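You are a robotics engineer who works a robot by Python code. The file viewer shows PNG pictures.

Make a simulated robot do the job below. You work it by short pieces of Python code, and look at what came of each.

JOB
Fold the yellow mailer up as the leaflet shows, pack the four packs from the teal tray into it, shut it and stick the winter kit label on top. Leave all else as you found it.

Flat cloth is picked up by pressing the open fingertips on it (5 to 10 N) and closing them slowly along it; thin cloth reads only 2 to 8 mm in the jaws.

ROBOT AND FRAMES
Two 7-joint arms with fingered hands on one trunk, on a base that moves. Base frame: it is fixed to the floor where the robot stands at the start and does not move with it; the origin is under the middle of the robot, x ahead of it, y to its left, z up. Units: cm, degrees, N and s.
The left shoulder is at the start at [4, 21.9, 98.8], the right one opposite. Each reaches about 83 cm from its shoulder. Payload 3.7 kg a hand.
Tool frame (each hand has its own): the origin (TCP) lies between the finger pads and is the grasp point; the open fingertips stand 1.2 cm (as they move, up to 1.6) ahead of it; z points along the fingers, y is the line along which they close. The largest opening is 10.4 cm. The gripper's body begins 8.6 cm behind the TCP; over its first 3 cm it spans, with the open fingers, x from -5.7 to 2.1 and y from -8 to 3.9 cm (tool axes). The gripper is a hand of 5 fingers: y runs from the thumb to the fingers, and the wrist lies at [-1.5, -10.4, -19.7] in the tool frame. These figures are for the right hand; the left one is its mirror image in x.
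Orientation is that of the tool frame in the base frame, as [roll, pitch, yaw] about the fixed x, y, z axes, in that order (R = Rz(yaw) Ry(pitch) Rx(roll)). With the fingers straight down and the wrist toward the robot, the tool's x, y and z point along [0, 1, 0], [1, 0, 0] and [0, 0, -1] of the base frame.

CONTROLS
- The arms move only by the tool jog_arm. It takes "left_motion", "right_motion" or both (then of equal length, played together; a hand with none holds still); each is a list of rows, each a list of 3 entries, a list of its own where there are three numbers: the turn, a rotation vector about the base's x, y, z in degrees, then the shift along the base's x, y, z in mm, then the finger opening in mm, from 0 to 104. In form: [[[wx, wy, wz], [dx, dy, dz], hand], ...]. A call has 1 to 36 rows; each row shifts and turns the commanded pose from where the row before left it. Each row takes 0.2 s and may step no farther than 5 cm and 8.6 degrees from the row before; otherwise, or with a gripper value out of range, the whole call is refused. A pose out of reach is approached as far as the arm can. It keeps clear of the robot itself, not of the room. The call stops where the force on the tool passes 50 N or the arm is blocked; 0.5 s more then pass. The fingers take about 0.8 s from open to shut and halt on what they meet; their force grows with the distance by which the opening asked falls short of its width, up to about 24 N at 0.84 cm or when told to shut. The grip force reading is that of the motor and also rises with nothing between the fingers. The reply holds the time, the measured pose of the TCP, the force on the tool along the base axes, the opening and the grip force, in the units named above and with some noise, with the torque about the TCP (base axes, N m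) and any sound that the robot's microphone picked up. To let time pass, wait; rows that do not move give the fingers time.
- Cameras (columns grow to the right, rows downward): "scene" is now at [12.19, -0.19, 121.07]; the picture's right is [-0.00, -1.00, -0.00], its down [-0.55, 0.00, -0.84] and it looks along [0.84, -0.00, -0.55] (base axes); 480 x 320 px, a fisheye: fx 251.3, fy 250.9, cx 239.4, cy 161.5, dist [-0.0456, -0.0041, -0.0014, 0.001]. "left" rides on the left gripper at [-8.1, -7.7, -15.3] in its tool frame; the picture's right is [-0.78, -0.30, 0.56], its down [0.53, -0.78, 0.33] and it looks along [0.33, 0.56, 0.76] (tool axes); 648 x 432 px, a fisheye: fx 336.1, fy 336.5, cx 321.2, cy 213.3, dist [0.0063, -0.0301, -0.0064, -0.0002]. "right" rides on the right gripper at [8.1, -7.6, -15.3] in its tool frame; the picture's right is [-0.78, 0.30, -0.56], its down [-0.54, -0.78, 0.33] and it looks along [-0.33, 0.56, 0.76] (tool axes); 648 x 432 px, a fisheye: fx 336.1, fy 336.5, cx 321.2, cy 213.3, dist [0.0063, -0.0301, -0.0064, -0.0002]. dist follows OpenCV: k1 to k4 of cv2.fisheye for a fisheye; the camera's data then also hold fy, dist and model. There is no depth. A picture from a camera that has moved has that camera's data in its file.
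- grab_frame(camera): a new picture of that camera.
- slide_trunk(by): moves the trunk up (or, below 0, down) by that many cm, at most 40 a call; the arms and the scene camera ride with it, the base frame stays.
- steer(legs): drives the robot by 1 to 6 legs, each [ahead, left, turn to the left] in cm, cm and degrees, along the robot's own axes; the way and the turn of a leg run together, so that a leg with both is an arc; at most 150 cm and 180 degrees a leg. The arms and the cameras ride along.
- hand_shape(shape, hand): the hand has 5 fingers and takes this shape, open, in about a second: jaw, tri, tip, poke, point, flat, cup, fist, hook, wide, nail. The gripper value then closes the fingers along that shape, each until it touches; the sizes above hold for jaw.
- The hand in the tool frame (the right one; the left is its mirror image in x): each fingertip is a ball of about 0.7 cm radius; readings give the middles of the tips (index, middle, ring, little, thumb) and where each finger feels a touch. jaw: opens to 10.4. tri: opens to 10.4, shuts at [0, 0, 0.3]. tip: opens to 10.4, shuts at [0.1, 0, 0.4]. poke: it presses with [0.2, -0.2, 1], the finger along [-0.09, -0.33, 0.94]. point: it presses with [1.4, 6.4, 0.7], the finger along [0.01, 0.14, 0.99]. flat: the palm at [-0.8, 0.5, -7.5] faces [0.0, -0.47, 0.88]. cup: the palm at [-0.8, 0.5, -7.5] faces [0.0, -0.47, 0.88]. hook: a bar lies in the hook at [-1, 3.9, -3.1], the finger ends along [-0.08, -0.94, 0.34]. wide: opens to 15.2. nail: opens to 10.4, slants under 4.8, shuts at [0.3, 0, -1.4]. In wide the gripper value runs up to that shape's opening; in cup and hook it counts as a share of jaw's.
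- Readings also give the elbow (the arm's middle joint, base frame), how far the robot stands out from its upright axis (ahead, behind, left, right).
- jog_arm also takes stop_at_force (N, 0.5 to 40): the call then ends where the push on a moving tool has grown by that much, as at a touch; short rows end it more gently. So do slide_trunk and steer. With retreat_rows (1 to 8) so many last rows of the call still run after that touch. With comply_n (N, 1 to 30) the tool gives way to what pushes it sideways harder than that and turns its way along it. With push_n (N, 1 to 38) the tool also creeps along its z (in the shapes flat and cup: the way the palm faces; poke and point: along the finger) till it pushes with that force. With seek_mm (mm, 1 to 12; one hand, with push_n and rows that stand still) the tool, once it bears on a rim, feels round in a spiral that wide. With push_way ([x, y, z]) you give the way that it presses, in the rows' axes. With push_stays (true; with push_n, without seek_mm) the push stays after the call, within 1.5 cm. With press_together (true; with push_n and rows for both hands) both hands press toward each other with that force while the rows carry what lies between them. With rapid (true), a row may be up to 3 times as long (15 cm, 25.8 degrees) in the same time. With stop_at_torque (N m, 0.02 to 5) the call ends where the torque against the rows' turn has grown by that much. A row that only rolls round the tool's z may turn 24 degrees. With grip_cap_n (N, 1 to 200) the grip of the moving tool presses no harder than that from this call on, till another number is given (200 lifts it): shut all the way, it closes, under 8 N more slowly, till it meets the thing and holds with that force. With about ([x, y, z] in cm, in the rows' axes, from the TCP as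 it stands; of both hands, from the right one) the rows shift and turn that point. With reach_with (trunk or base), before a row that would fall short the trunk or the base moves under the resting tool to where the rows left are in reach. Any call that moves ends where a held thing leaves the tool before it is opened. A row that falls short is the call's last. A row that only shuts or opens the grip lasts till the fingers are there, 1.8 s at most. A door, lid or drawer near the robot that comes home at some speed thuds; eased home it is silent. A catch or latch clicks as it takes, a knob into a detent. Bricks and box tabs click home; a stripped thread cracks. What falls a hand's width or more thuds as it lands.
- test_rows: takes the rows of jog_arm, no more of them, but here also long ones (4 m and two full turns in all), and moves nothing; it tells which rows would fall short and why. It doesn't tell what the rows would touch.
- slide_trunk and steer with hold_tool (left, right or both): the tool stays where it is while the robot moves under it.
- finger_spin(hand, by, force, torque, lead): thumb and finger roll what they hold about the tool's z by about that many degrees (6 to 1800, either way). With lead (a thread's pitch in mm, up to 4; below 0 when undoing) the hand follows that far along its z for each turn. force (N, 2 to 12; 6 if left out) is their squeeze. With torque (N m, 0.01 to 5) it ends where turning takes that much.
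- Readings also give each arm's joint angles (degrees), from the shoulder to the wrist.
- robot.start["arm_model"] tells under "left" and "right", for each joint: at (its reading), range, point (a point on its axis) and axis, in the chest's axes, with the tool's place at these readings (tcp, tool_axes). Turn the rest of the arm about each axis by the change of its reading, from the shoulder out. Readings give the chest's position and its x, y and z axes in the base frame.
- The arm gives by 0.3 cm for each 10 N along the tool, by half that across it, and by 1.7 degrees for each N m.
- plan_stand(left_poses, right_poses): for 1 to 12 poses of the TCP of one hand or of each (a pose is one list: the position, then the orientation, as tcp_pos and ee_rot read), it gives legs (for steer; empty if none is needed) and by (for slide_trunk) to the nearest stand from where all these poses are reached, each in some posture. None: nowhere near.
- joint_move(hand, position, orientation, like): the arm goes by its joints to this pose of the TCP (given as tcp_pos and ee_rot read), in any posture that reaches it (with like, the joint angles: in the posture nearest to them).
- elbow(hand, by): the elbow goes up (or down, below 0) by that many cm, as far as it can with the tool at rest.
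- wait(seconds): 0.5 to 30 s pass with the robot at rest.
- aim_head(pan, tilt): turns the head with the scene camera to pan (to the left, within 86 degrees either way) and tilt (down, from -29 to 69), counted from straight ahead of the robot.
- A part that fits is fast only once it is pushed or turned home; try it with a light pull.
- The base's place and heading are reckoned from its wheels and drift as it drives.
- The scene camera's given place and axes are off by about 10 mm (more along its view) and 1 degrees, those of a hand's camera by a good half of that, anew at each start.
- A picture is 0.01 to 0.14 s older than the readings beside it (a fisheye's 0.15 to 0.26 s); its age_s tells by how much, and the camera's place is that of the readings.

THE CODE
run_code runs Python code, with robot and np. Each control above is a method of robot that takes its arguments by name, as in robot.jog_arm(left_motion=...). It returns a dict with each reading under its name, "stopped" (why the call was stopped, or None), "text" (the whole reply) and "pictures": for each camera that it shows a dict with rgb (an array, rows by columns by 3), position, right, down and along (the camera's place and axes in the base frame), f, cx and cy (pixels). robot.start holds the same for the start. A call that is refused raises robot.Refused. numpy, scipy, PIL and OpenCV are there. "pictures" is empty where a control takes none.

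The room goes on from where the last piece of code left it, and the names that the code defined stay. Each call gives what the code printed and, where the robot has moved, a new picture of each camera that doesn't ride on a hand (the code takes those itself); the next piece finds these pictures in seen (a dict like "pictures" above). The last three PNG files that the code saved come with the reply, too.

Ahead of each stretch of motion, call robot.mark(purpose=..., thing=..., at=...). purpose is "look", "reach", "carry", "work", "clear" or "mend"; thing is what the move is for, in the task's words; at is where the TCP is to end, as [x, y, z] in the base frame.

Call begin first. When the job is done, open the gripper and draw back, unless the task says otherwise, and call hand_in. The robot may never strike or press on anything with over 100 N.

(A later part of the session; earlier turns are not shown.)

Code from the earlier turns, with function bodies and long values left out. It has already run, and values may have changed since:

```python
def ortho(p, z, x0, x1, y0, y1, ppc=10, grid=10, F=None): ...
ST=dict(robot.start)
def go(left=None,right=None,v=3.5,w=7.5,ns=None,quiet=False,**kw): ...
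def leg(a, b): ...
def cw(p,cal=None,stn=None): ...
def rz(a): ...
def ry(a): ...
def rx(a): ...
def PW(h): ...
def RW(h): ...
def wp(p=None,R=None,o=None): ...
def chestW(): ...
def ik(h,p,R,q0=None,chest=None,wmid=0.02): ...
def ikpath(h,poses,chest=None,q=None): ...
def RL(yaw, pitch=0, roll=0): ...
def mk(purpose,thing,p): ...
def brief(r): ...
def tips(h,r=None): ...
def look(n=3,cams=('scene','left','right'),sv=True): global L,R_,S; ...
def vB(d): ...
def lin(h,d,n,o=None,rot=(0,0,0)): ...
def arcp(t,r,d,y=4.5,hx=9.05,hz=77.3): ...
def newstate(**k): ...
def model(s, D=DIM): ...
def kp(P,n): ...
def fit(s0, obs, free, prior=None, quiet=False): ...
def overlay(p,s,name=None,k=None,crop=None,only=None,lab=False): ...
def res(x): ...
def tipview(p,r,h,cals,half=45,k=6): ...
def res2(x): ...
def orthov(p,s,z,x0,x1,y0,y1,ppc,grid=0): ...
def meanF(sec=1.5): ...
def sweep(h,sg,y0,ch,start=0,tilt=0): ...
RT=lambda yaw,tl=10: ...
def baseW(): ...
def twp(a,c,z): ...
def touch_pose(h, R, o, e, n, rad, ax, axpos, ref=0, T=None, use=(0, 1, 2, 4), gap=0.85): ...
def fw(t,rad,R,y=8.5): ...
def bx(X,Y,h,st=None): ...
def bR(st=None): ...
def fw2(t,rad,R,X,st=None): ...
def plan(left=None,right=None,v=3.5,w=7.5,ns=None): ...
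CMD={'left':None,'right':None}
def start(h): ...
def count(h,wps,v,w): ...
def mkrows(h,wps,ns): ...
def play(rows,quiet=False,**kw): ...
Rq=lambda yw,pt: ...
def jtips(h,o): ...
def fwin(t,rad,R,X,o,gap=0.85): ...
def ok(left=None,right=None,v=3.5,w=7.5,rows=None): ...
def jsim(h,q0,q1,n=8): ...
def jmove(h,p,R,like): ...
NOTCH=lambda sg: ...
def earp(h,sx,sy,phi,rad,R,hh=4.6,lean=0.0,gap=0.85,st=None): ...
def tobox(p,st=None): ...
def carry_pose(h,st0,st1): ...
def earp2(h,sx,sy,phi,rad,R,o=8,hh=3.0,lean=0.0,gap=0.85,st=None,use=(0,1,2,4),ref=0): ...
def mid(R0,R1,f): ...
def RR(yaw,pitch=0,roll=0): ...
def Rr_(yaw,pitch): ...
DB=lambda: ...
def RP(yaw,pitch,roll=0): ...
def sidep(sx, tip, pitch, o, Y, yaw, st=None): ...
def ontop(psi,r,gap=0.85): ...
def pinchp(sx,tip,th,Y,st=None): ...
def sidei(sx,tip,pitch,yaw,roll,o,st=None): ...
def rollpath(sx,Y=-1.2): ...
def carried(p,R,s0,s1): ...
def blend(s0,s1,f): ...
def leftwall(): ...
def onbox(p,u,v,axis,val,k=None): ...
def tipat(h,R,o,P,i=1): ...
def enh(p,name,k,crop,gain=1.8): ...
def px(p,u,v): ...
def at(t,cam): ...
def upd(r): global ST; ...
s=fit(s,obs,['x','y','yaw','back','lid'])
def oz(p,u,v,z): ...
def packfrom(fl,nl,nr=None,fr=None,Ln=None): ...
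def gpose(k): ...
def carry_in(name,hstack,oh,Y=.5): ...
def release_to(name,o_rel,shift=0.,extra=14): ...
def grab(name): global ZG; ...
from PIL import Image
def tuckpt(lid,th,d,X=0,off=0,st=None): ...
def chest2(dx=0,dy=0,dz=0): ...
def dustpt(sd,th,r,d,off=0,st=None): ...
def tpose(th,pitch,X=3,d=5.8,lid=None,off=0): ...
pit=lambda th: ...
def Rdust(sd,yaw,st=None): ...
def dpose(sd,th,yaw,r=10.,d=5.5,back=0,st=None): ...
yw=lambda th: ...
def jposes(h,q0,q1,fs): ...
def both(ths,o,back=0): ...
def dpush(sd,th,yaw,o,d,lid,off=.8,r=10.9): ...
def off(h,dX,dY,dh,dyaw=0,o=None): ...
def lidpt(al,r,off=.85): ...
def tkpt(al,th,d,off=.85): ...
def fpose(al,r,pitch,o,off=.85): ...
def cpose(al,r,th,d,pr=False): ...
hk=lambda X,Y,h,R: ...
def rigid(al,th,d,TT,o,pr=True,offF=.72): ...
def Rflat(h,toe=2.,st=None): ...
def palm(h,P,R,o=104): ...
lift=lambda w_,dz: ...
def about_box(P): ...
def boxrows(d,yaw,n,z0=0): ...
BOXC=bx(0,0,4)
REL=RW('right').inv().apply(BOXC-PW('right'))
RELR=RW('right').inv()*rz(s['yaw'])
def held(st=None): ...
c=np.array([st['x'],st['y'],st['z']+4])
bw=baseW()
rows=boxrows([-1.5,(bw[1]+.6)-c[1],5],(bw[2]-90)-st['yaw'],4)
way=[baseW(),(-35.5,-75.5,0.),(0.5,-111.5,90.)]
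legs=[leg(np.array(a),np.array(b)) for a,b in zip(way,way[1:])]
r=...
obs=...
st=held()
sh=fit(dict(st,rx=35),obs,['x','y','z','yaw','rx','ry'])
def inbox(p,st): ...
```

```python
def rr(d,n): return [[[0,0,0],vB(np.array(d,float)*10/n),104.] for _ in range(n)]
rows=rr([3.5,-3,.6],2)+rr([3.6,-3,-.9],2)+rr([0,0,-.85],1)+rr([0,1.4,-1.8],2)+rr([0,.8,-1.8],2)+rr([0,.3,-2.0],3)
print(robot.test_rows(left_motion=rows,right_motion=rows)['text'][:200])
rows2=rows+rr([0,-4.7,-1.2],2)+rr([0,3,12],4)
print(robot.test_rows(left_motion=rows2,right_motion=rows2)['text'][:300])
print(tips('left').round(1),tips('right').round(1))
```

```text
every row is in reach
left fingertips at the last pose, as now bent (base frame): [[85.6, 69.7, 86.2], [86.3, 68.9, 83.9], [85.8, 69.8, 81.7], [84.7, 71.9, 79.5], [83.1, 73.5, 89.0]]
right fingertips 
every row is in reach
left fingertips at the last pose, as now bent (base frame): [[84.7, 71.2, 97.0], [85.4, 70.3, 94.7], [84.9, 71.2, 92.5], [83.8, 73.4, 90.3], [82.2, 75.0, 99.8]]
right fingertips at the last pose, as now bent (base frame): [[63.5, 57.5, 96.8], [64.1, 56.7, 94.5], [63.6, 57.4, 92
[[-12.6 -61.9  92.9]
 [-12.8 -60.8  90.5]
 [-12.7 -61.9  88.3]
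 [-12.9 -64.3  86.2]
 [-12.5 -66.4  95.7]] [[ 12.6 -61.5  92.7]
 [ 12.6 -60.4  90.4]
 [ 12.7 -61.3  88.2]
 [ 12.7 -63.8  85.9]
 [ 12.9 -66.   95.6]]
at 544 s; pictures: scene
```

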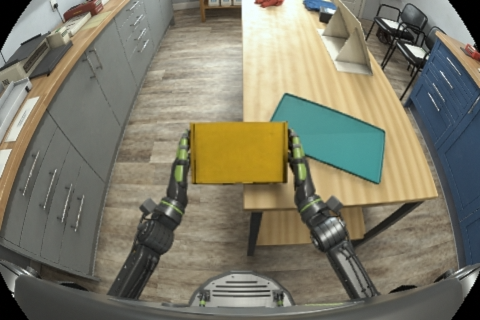

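```python
mk('mend','shut mailer, set level on the bench to grip it anew',PW('right')+[7.1,-3.5,-6.7])
cc=(tips('left')[:4].mean(0)+tips('right')[:4].mean(0))/2
r=upd(robot.jog_arm(left_motion=rows,right_motion=rows,push_n=10,press_together=True,about=about_box(cc))); brief(r)
CMD['left']=CMD['right']=None
look(3)
st=dict(s,x=7.2,y=-67.9,yaw=.8,z=77.15,rx=0,ry=0)
overlay(S,st,'a.png',only=('lid','soL','front','soR'));overlay(L,st,'b.png',only=('lid','front')); overlay(R_,st,'c.png',only=('lid','front'));
print(tips('left').round(1),tips('right').round(1))
```

```text
t=546.6 stopped=None
 l p=[  1.8  -72.54  84.84] z=[ 0.86  0.5  -0.02] y=[-0.5   0.86  0.  ] F=[-4.   0.5 -0.7] w=0.0 g=0.1 q=[-24  -6 -16  99 -44  14 120] el=[ -17. -118.   92.]
 r p=[ 13.09 -72.59  84.68] z=[-0.88  0.47 -0.01] y=[0.47 0.88 0.  ] F=[ 2.3 -0.4 -0.6] w=0.0 g=0.1 q=[-22  25 -18 101   4  18 100] el=[  35. -116.   94.]
 ! left_touch: [[-0.47, 7.96, -2.86], [1.27, 10.42, -1.81], -, [5.48, 7.47, -3.48], -]
 ! right_touch: [-, [-1.0, 10.39, -1.74], [-3.33, 9.59, -2.16], [-5.52, 7.35, -3.19], -]
[[ -4.7 -65.5  86.1]
 [ -5.5 -64.2  83.7]
 [ -5.9 -65.3  81.6]
 [ -5.6 -67.8  79.4]
 [ -5.1 -69.9  88.9]] [[ 19.9 -65.2  85.9]
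 [ 20.  -64.2  83.7]
 [ 19.9 -64.9  81.4]
 [ 19.9 -67.6  79.3]
 [ 19.8 -69.7  88.9]]
at 547 s; pictures: scene, a.png, b.png, c.png
```

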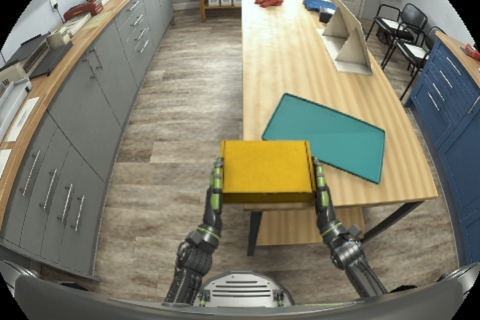

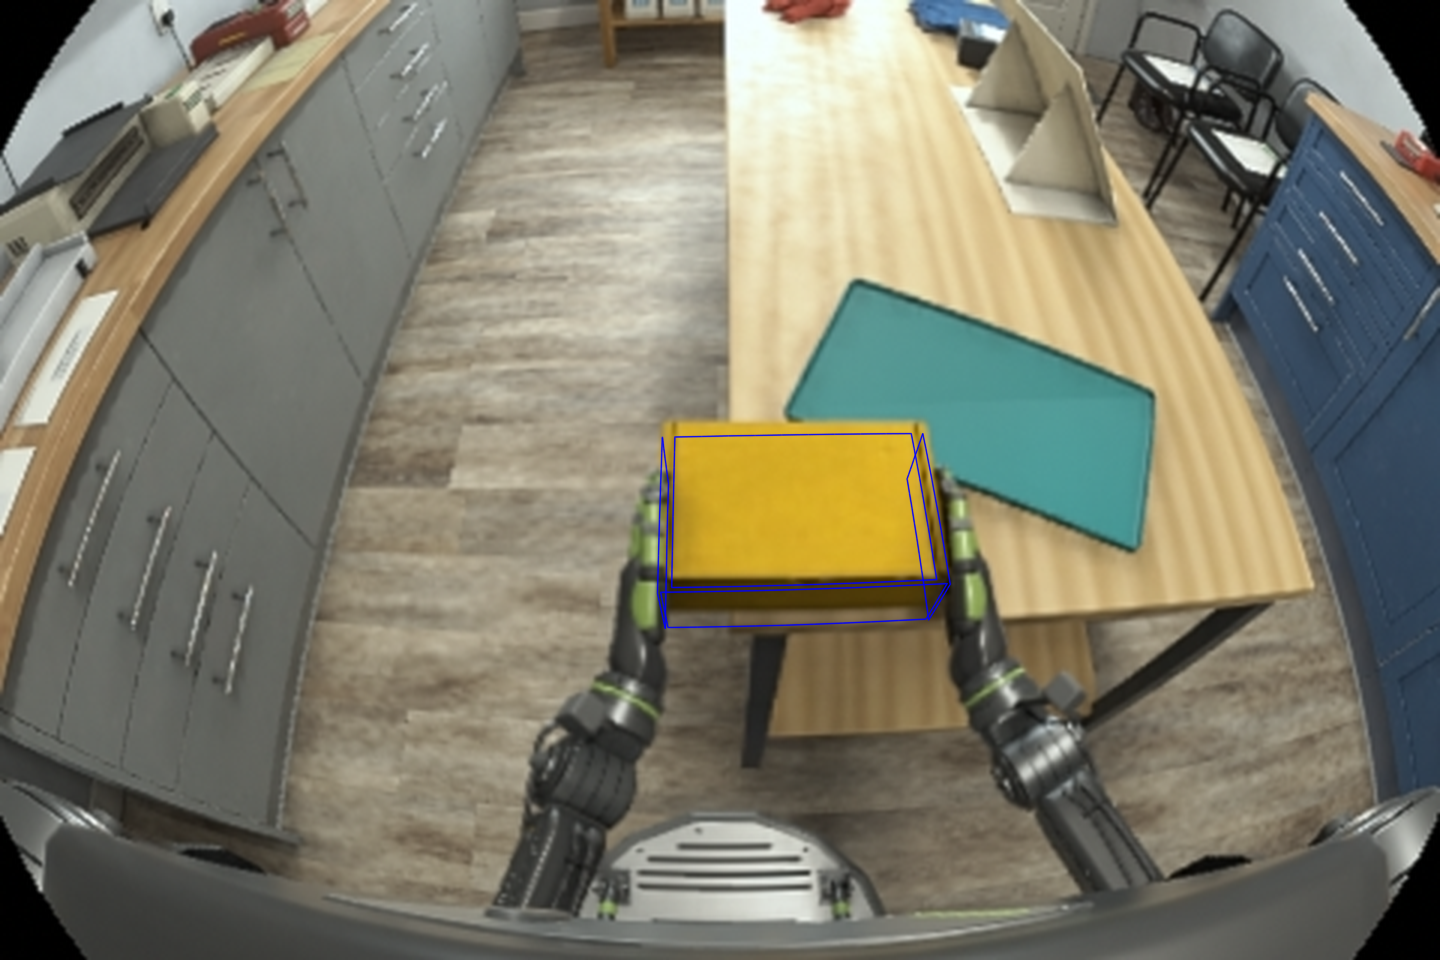

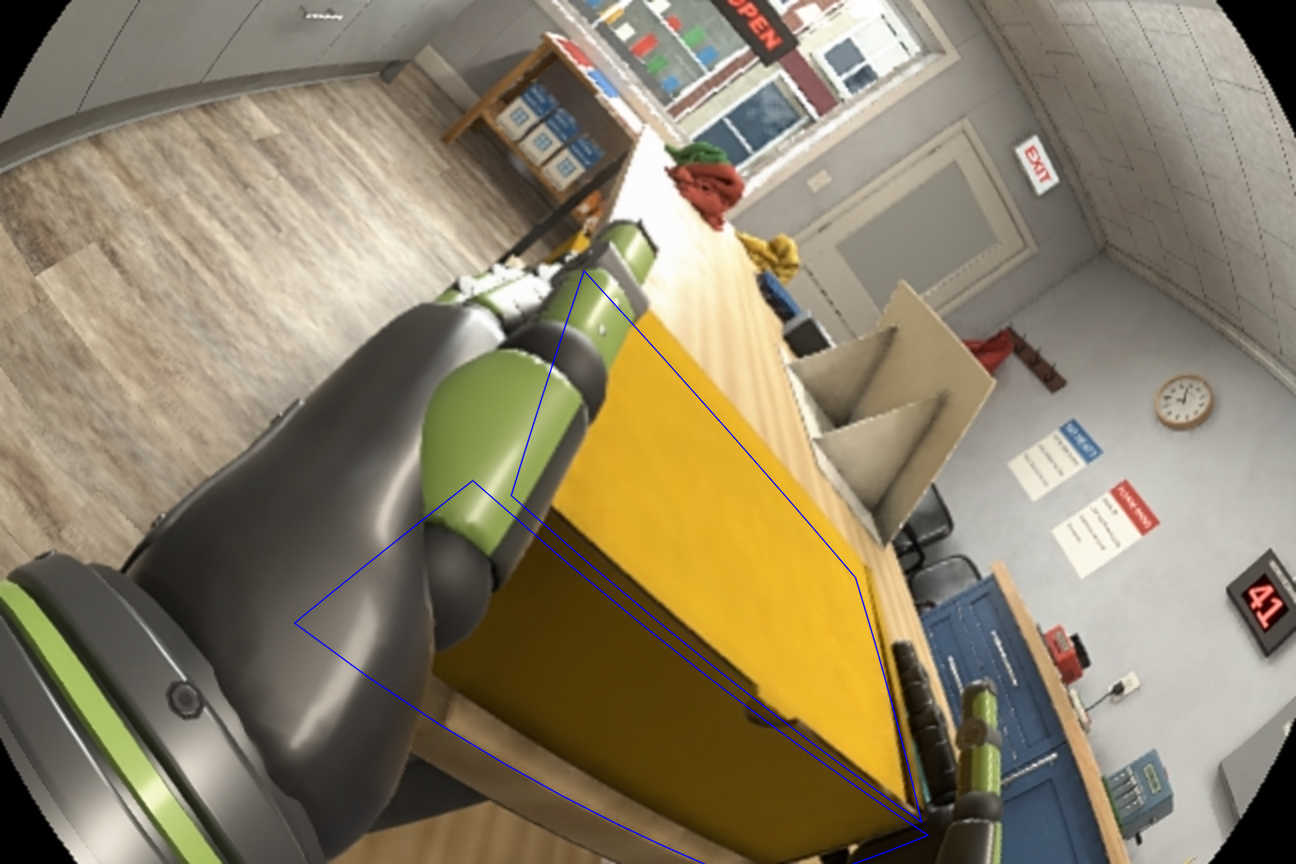

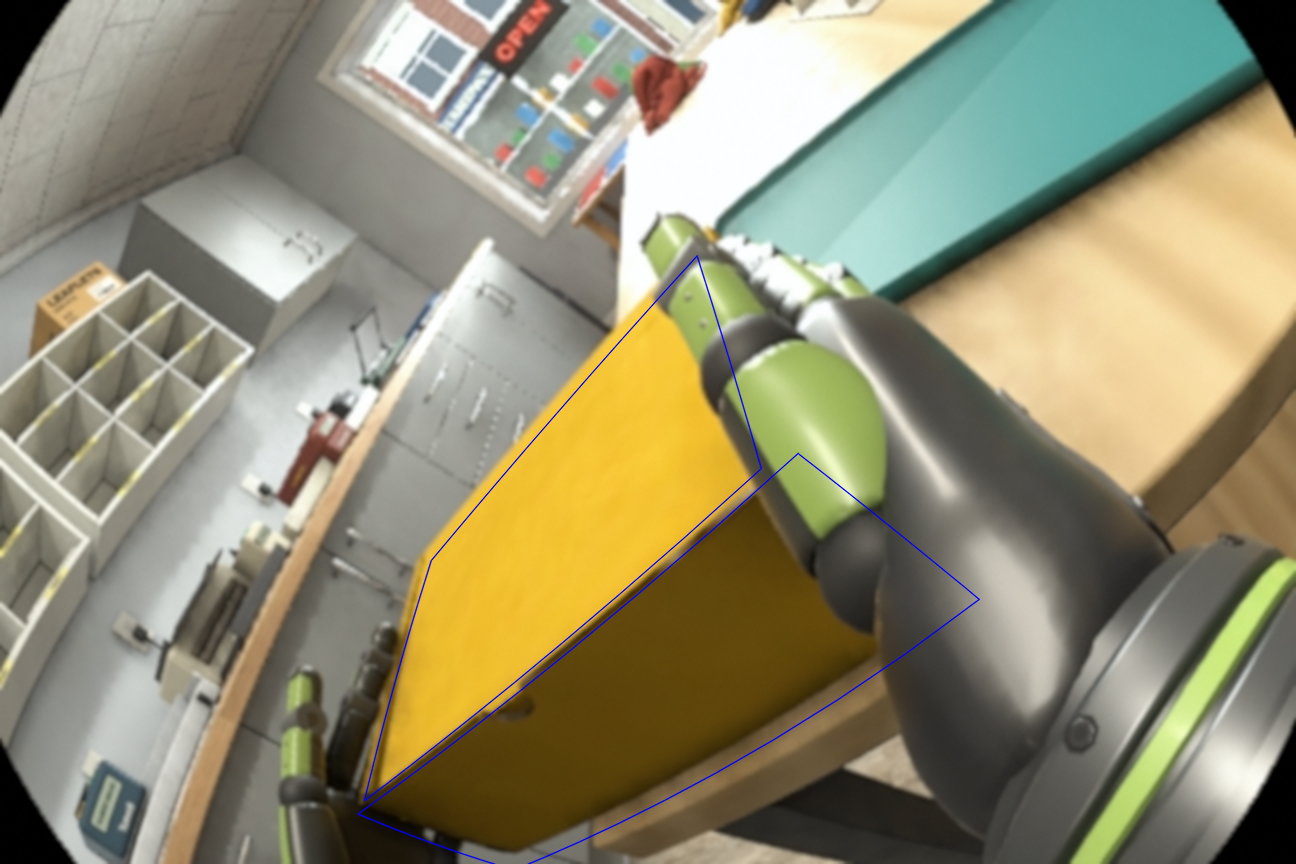

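```python
obs=[(S,('soL',2),665,422),(S,('soR',2),927,422),(S,('soL',1),660,580),(S,('soR',1),950,579),(S,('soL',0),666,609),(S,('soR',0),930,607),
(L,('soR',2),868,566),(L,('soR',1),920,815),(R_,('soL',2),420,558),(R_,('soL',1),370,797),(R_,('soL',0),515,850)]
sh=fit(st,obs,['x','y','z','yaw','rx','ry'])
overlay(S,sh,'a.png',only=('lid','soL','front','soR'));overlay(L,sh,'b.png',only=('lid','front','soR'));overlay(R_,sh,'c.png',only=('lid','front','soL'))
for h in ('left','right'): print(np.array([inbox(t,sh) for t in tips(h)]).round(2))
print(model(sh)['floor'][4].round(1)); print(oz(S,786,412,78.3).round(1),oz(S,1141,550,78.3).round(1),oz(S,1137,553,77).round(1))
```

```text
{'x': 7.3, 'y': -66.4, 'z': 77.3, 'yaw': 0.8, 'rx': 2.8, 'ry': 0.0}
res [1.  1.7 0.7 2.2 1.9 1.2 1.9 1.2 1.8 1.3 1.6]
[[-12.03   1.55   8.7 ]
 [-12.78   2.67   6.28]
 [-13.18   1.48   4.29]
 [-12.91  -1.1    2.19]
 [-12.42  -2.74  11.77]]
[[12.61  1.47  8.59]
 [12.71  2.3   6.31]
 [12.58  1.48  4.1 ]
 [12.58 -1.27  2.06]
 [12.47 -2.93 11.75]]
[[ -4.7 -74.2  76.9]
 [ 19.5 -73.9  76.9]
 [ 19.3 -58.6  77.7]
 [ -4.9 -59.   77.7]]
[  7.1 -52.4  78.3] [ 44.  -69.7  78.3] [ 44.2 -69.4  77. ]
at 547 s; pictures: a.png, b.png, c.png
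```

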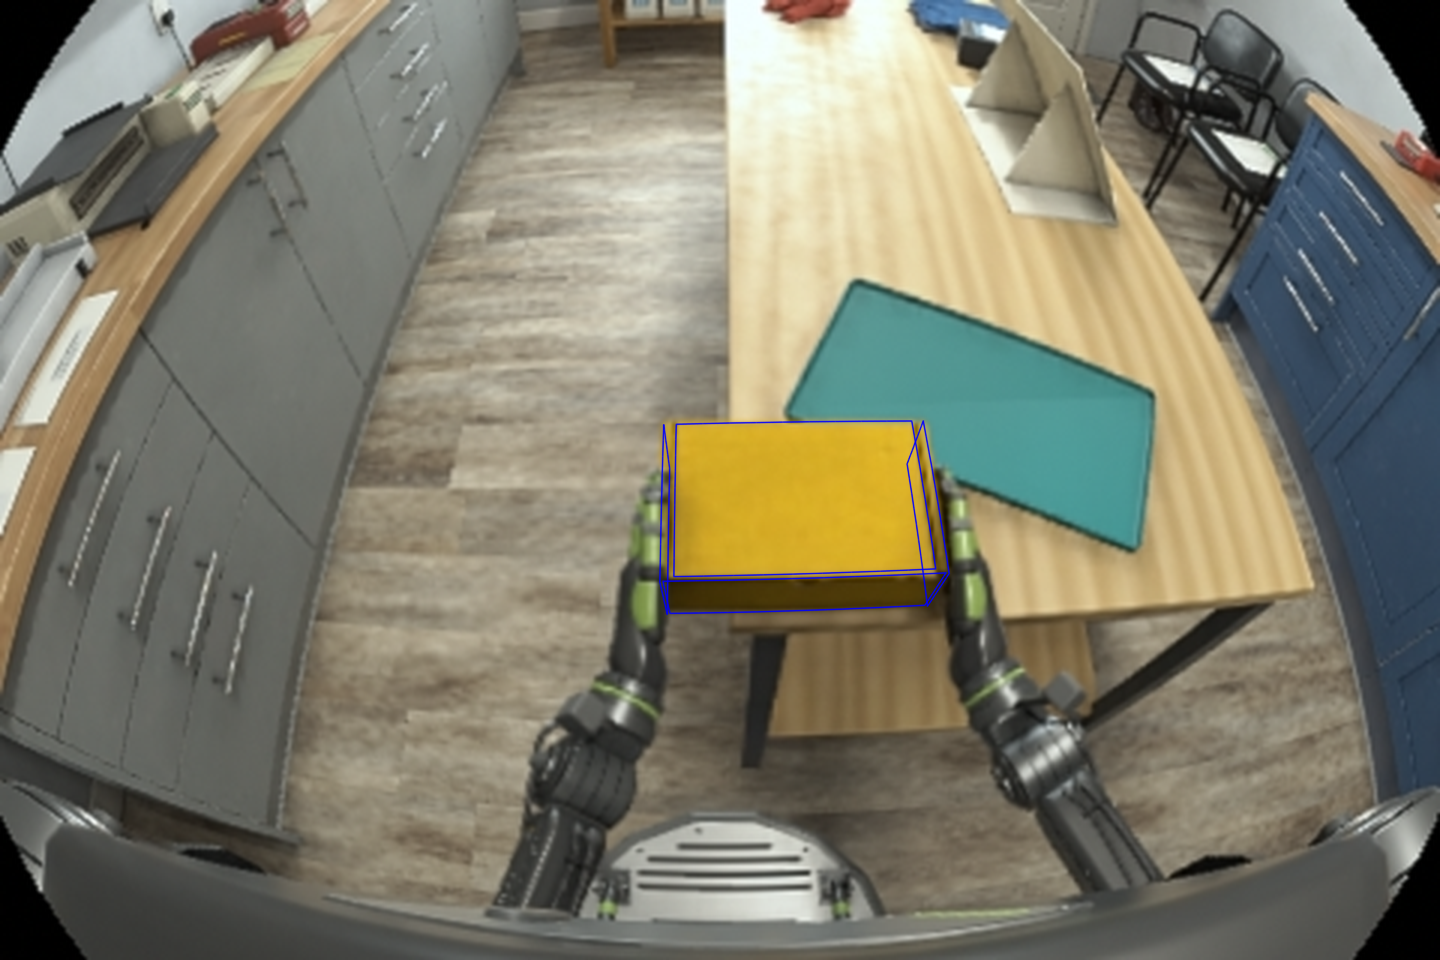

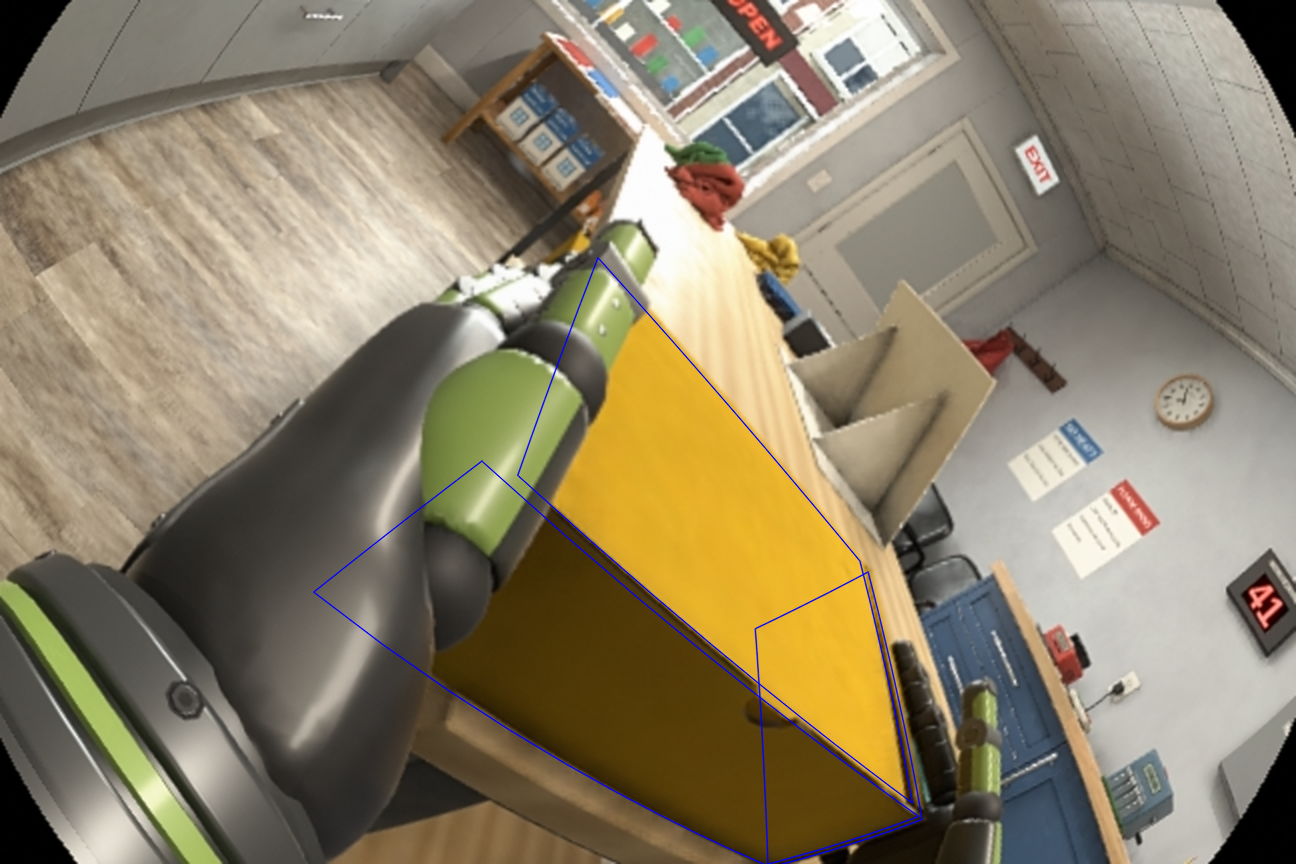

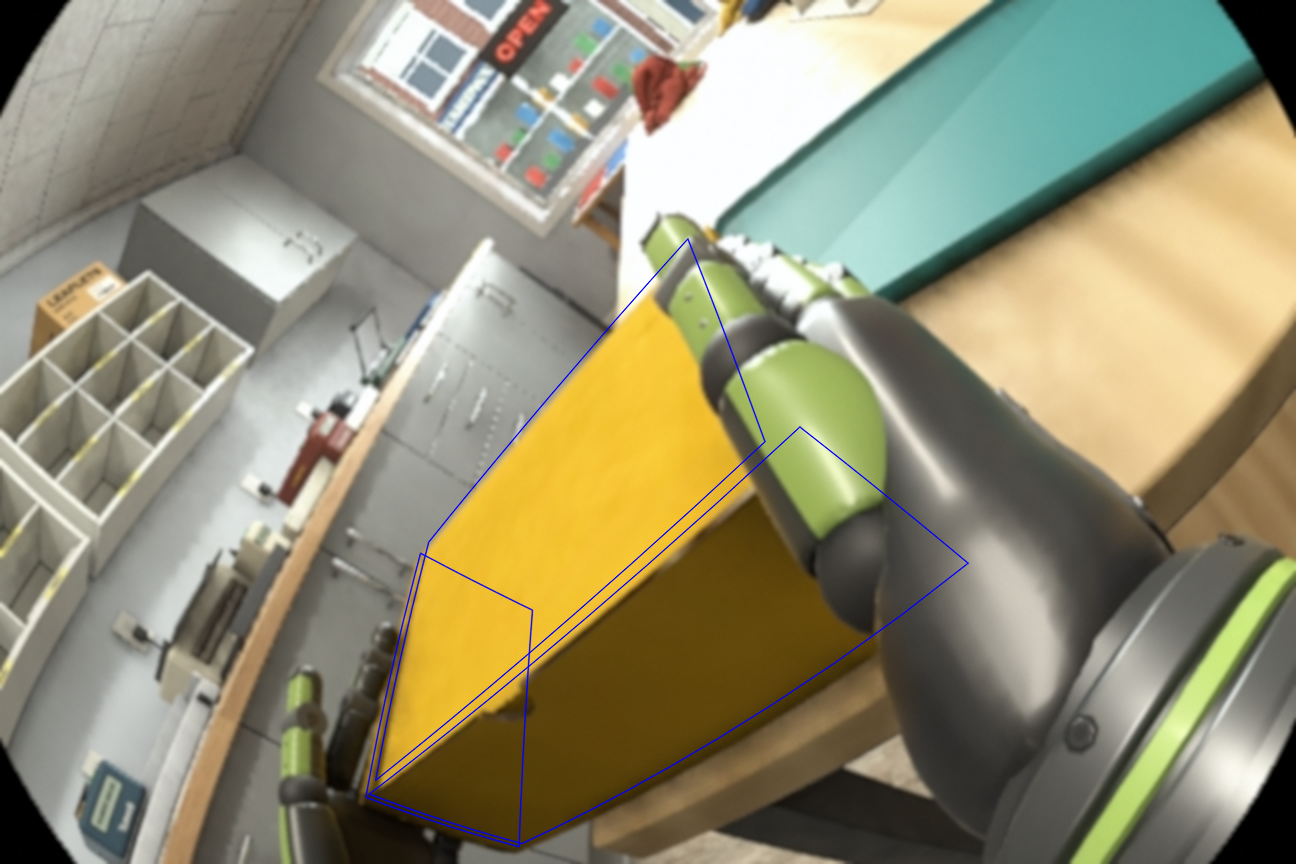

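```python
s.update(x=sh['x'],y=sh['y'],yaw=sh['yaw'],z=77.15,rx=0,ry=0)
CMD['left']=CMD['right']=None
Lw=[off('left',-1.,0,-.15,0,104),off('left',-.9,-2.2,-1.05,0,104),off('left',-.35,-2.3,-1.1,0,104)]
Rw=[off('right',.7,0,-.15,0,104),off('right',.7,-2.2,-.95,0,104),off('right',.25,-2.3,-1.0,0,104)]
assert ok(left=Lw,right=Rw)
r=go(left=Lw,right=Rw,ns=[2,2,1])
look(2,cams=('scene',),sv=False); overlay(S,s,'a.png',only=('lid','soL','front','soR'))
Z=[[[0,0,0],[0,0,0],104.]]*7
r=upd(robot.jog_arm(left_motion=Z,right_motion=Z,push_n=14,press_together=True,about=about_box(bx(0,-1,4.5))))
CMD['left']=CMD['right']=None; brief(r)
for h in ('left','right'): print(np.array([tobox(t) for t in tips(h)]).round(2))
look(3,sv=False); overlay(L,s,'b.png',only=('lid','front')); overlay(R_,s,'c.png',only=('lid','front'));
```

```text
t=548.2 stopped=None
 l p=[  1.66 -75.24  83.83] z=[ 0.87  0.5  -0.01] y=[-0.5   0.87  0.01] F=[-4.3 -0.1  2.2] w=0.0 g=0.0 q=[-27  -4 -17  98 -33  18 109] el=[ -19. -120.   93.]
 r p=[ 13.44 -74.89  83.72] z=[-0.88  0.47 -0.01] y=[0.47 0.88 0.01] F=[5.8 1.1 1.4] w=0.0 g=0.1 q=[-26  25 -17 101   4  22  99] el=[  35. -118.   95.]
 ! left_touch: [[-1.08, 9.4, -2.07], [0.84, 10.36, -1.49], [3.37, 9.42, -2.01], [5.41, 7.3, -3.24], -]
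 ! right_touch: [-, [-0.89, 10.27, -1.28], [-3.23, 9.36, -1.82], [-5.36, 7.13, -3.02], -]
t=550.1 stopped=None
 l p=[  1.96 -75.02  83.75] z=[ 0.85  0.52 -0.02] y=[-0.52  0.85  0.02] F=[-15.7  -0.1   2.6] w=0.0 g=0.0 q=[-28  -7 -16  98 -34  18 107] el=[ -18. -121.   93.]
 r p=[ 12.77 -74.88  83.68] z=[-0.87  0.48 -0.01] y=[0.48 0.87 0.01] F=[12.2  2.   0.9] w=0.0 g=0.0 q=[-26  23 -17 101   4  20  97] el=[  34. -118.   95.]
 ! left_mean force: [9.19, 5.55, 1.6]
 ! left_touch: [[-0.97, 9.42, -2.15], [1.08, 10.36, -1.48], [3.28, 9.52, -2.03], [5.48, 7.31, -3.21], -]
 ! right_mean force: [-8.13, -5.41, 1.31]
 ! right_touch: [[1.12, 9.65, -2.42], [-1.02, 10.59, -1.84], [-3.25, 9.82, -2.25], -, -]
[[-12.53  -1.49   8.01]
 [-12.59  -0.44   5.71]
 [-12.6   -1.46   3.42]
 [-12.58  -3.82   1.25]
 [-12.3   -6.01  10.78]]
[[12.63 -1.35  7.87]
 [12.74 -0.32  5.73]
 [12.74 -1.17  3.37]
 [12.95 -3.71  1.07]
 [12.14 -5.98 10.79]]
at 550 s; pictures: scene, a.png, b.png, c.png
```

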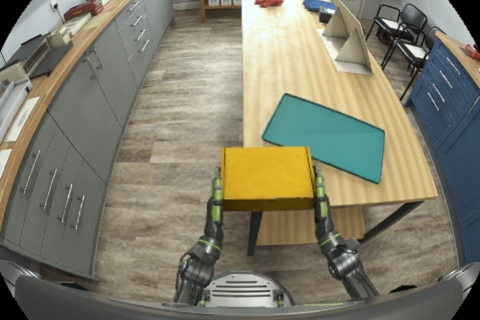

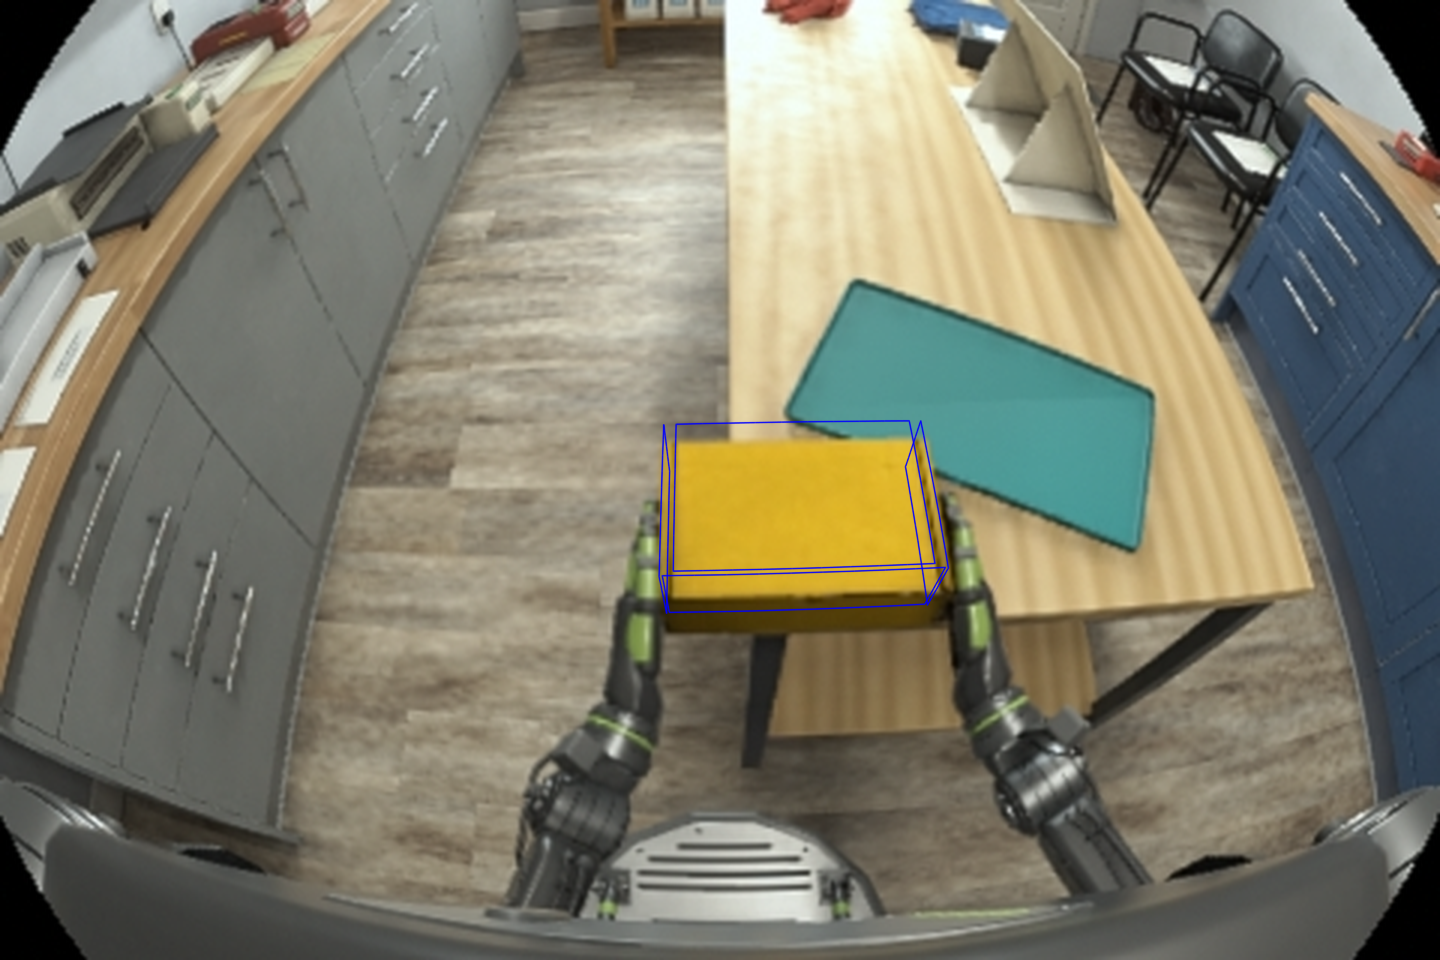

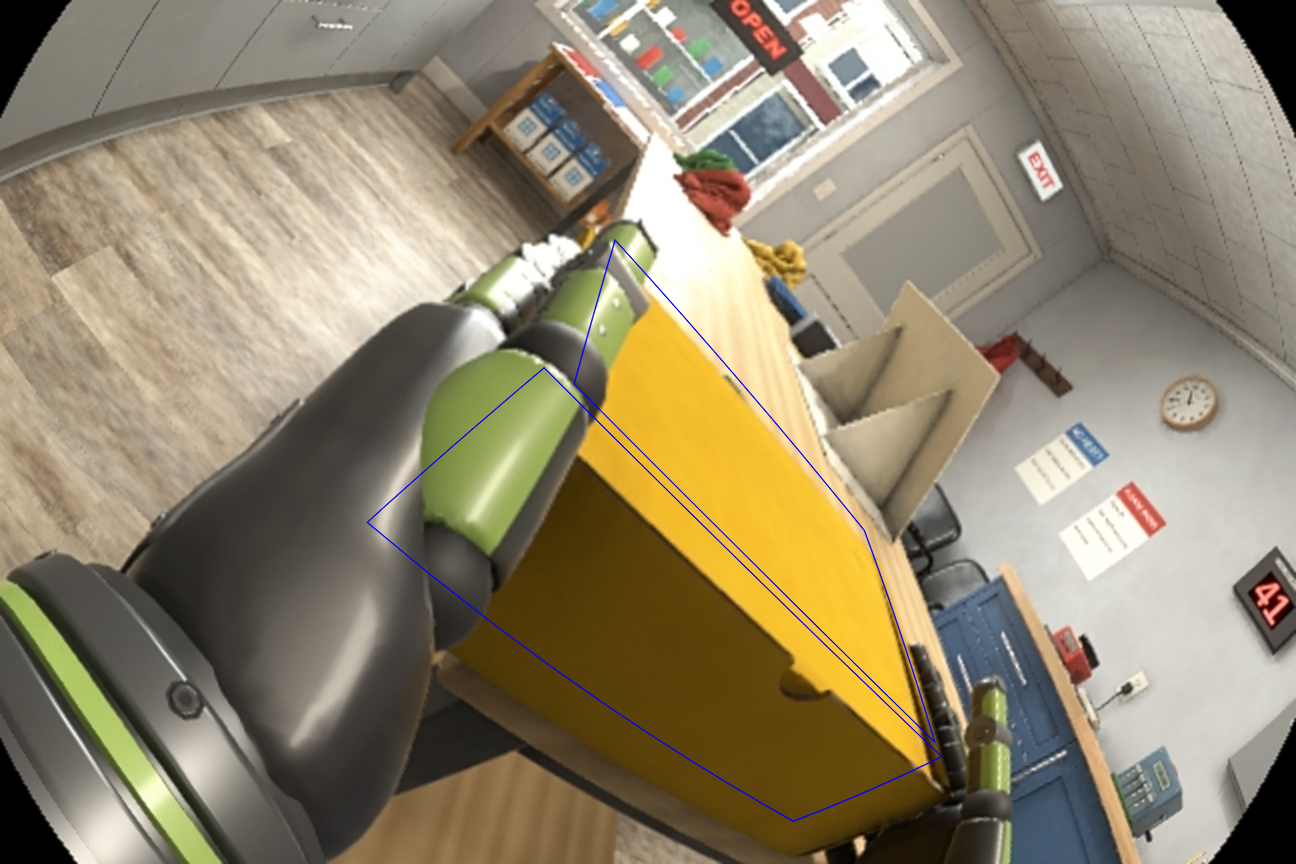

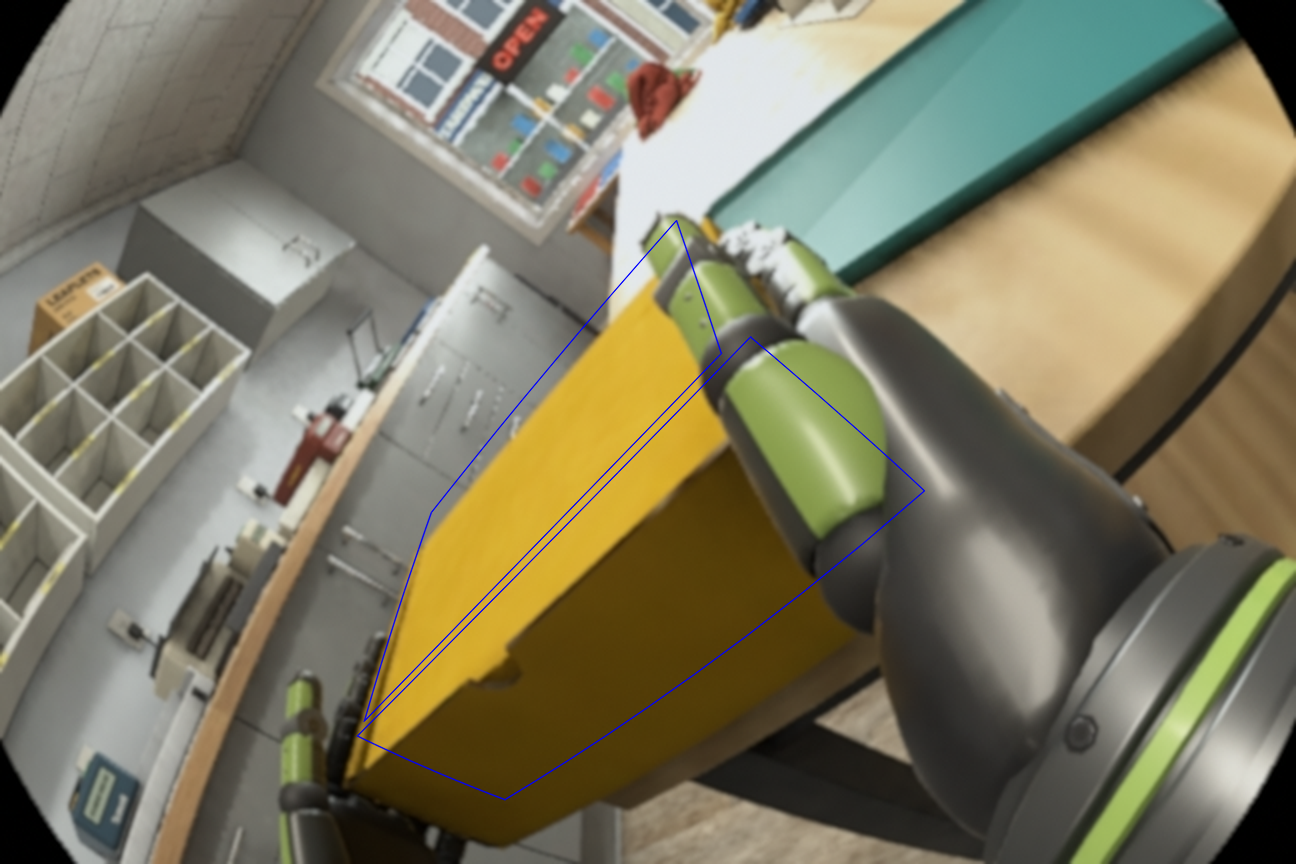

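```python
obs=[(S,('soL',2),664,443),(S,('soR',2),928,438),(S,('soL',1),660,600),(S,('soR',1),950,592),(L,('soR',1),945,795),(R_,('soL',1),346,777),(R_,('soL',0),505,846)]
look(3,cams=('scene',),sv=False); Sx=S; look(2,cams=('left','right'),sv=False); S=Sx
obs=[(S,)+o[1:] if o[0]['cam']=='scene' else ((L if o[0]['cam']=='left' else R_),)+o[1:] for o in obs]
s.update(fit(s,obs,['x','y','yaw']))
for h in ('left','right'): print(np.array([tobox(t) for t in tips(h)])[:4].mean(0).round(2))
BOXC=bx(0,0,4); REL=RW('right').inv().apply(BOXC-PW('right')); RELR=RW('right').inv()*rz(s['yaw'])
mk('carry','shut mailer, round to the label side of the bench',[60.5,-34,96])
rows=rr([0,0,3],2)+rr([-2,2,4.5],2)+rr([-3,3,4.5],2)
r=upd(robot.jog_arm(left_motion=rows,right_motion=rows)); brief(r)
CMD['left']=CMD['right']=None
look(3); st=held()
overlay(S,st,'a.png',only=('lid','soL','front','soR'));overlay(L,st,'b.png',only=('lid','front')); overlay(R_,st,'c.png',only=('lid','front'));
```

```text
{'x': 7.4, 'y': -68.5, 'yaw': 1.1}
res [0.1 1.2 0.  1.5 3.2 0.8 2.5]
[-12.64   0.36   4.6 ]
[12.71  0.43  4.51]
t=551.8 stopped=None
 l p=[ -3.17 -70.11  95.45] z=[ 0.85  0.52 -0.03] y=[-0.52  0.85  0.  ] F=[-15.4  -0.9  -1.6] w=9.61 g=0.1 q=[-19  12 -23 122 -20 -12 111] el=[ -27. -116.   92.]
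 r p=[  7.96 -69.62  95.56] z=[-0.87  0.49 -0.02] y=[0.49 0.87 0.01] F=[15.1  0.4 -0.1] w=9.6 g=0.1 q=[-19  19 -18 122   4  -8  96] el=[  32. -116.   93.]
 ! left_touch: [[-0.93, 9.33, -2.03], [1.21, 10.55, -1.62], [3.19, 9.58, -2.07], [5.46, 7.46, -3.36], -]
 ! right_touch: [[1.04, 9.26, -2.03], [-1.01, 10.27, -1.51], [-3.16, 9.5, -1.89], [-5.45, 7.23, -3.28], -]
at 552 s; pictures: scene, a.png, b.png, c.png
```

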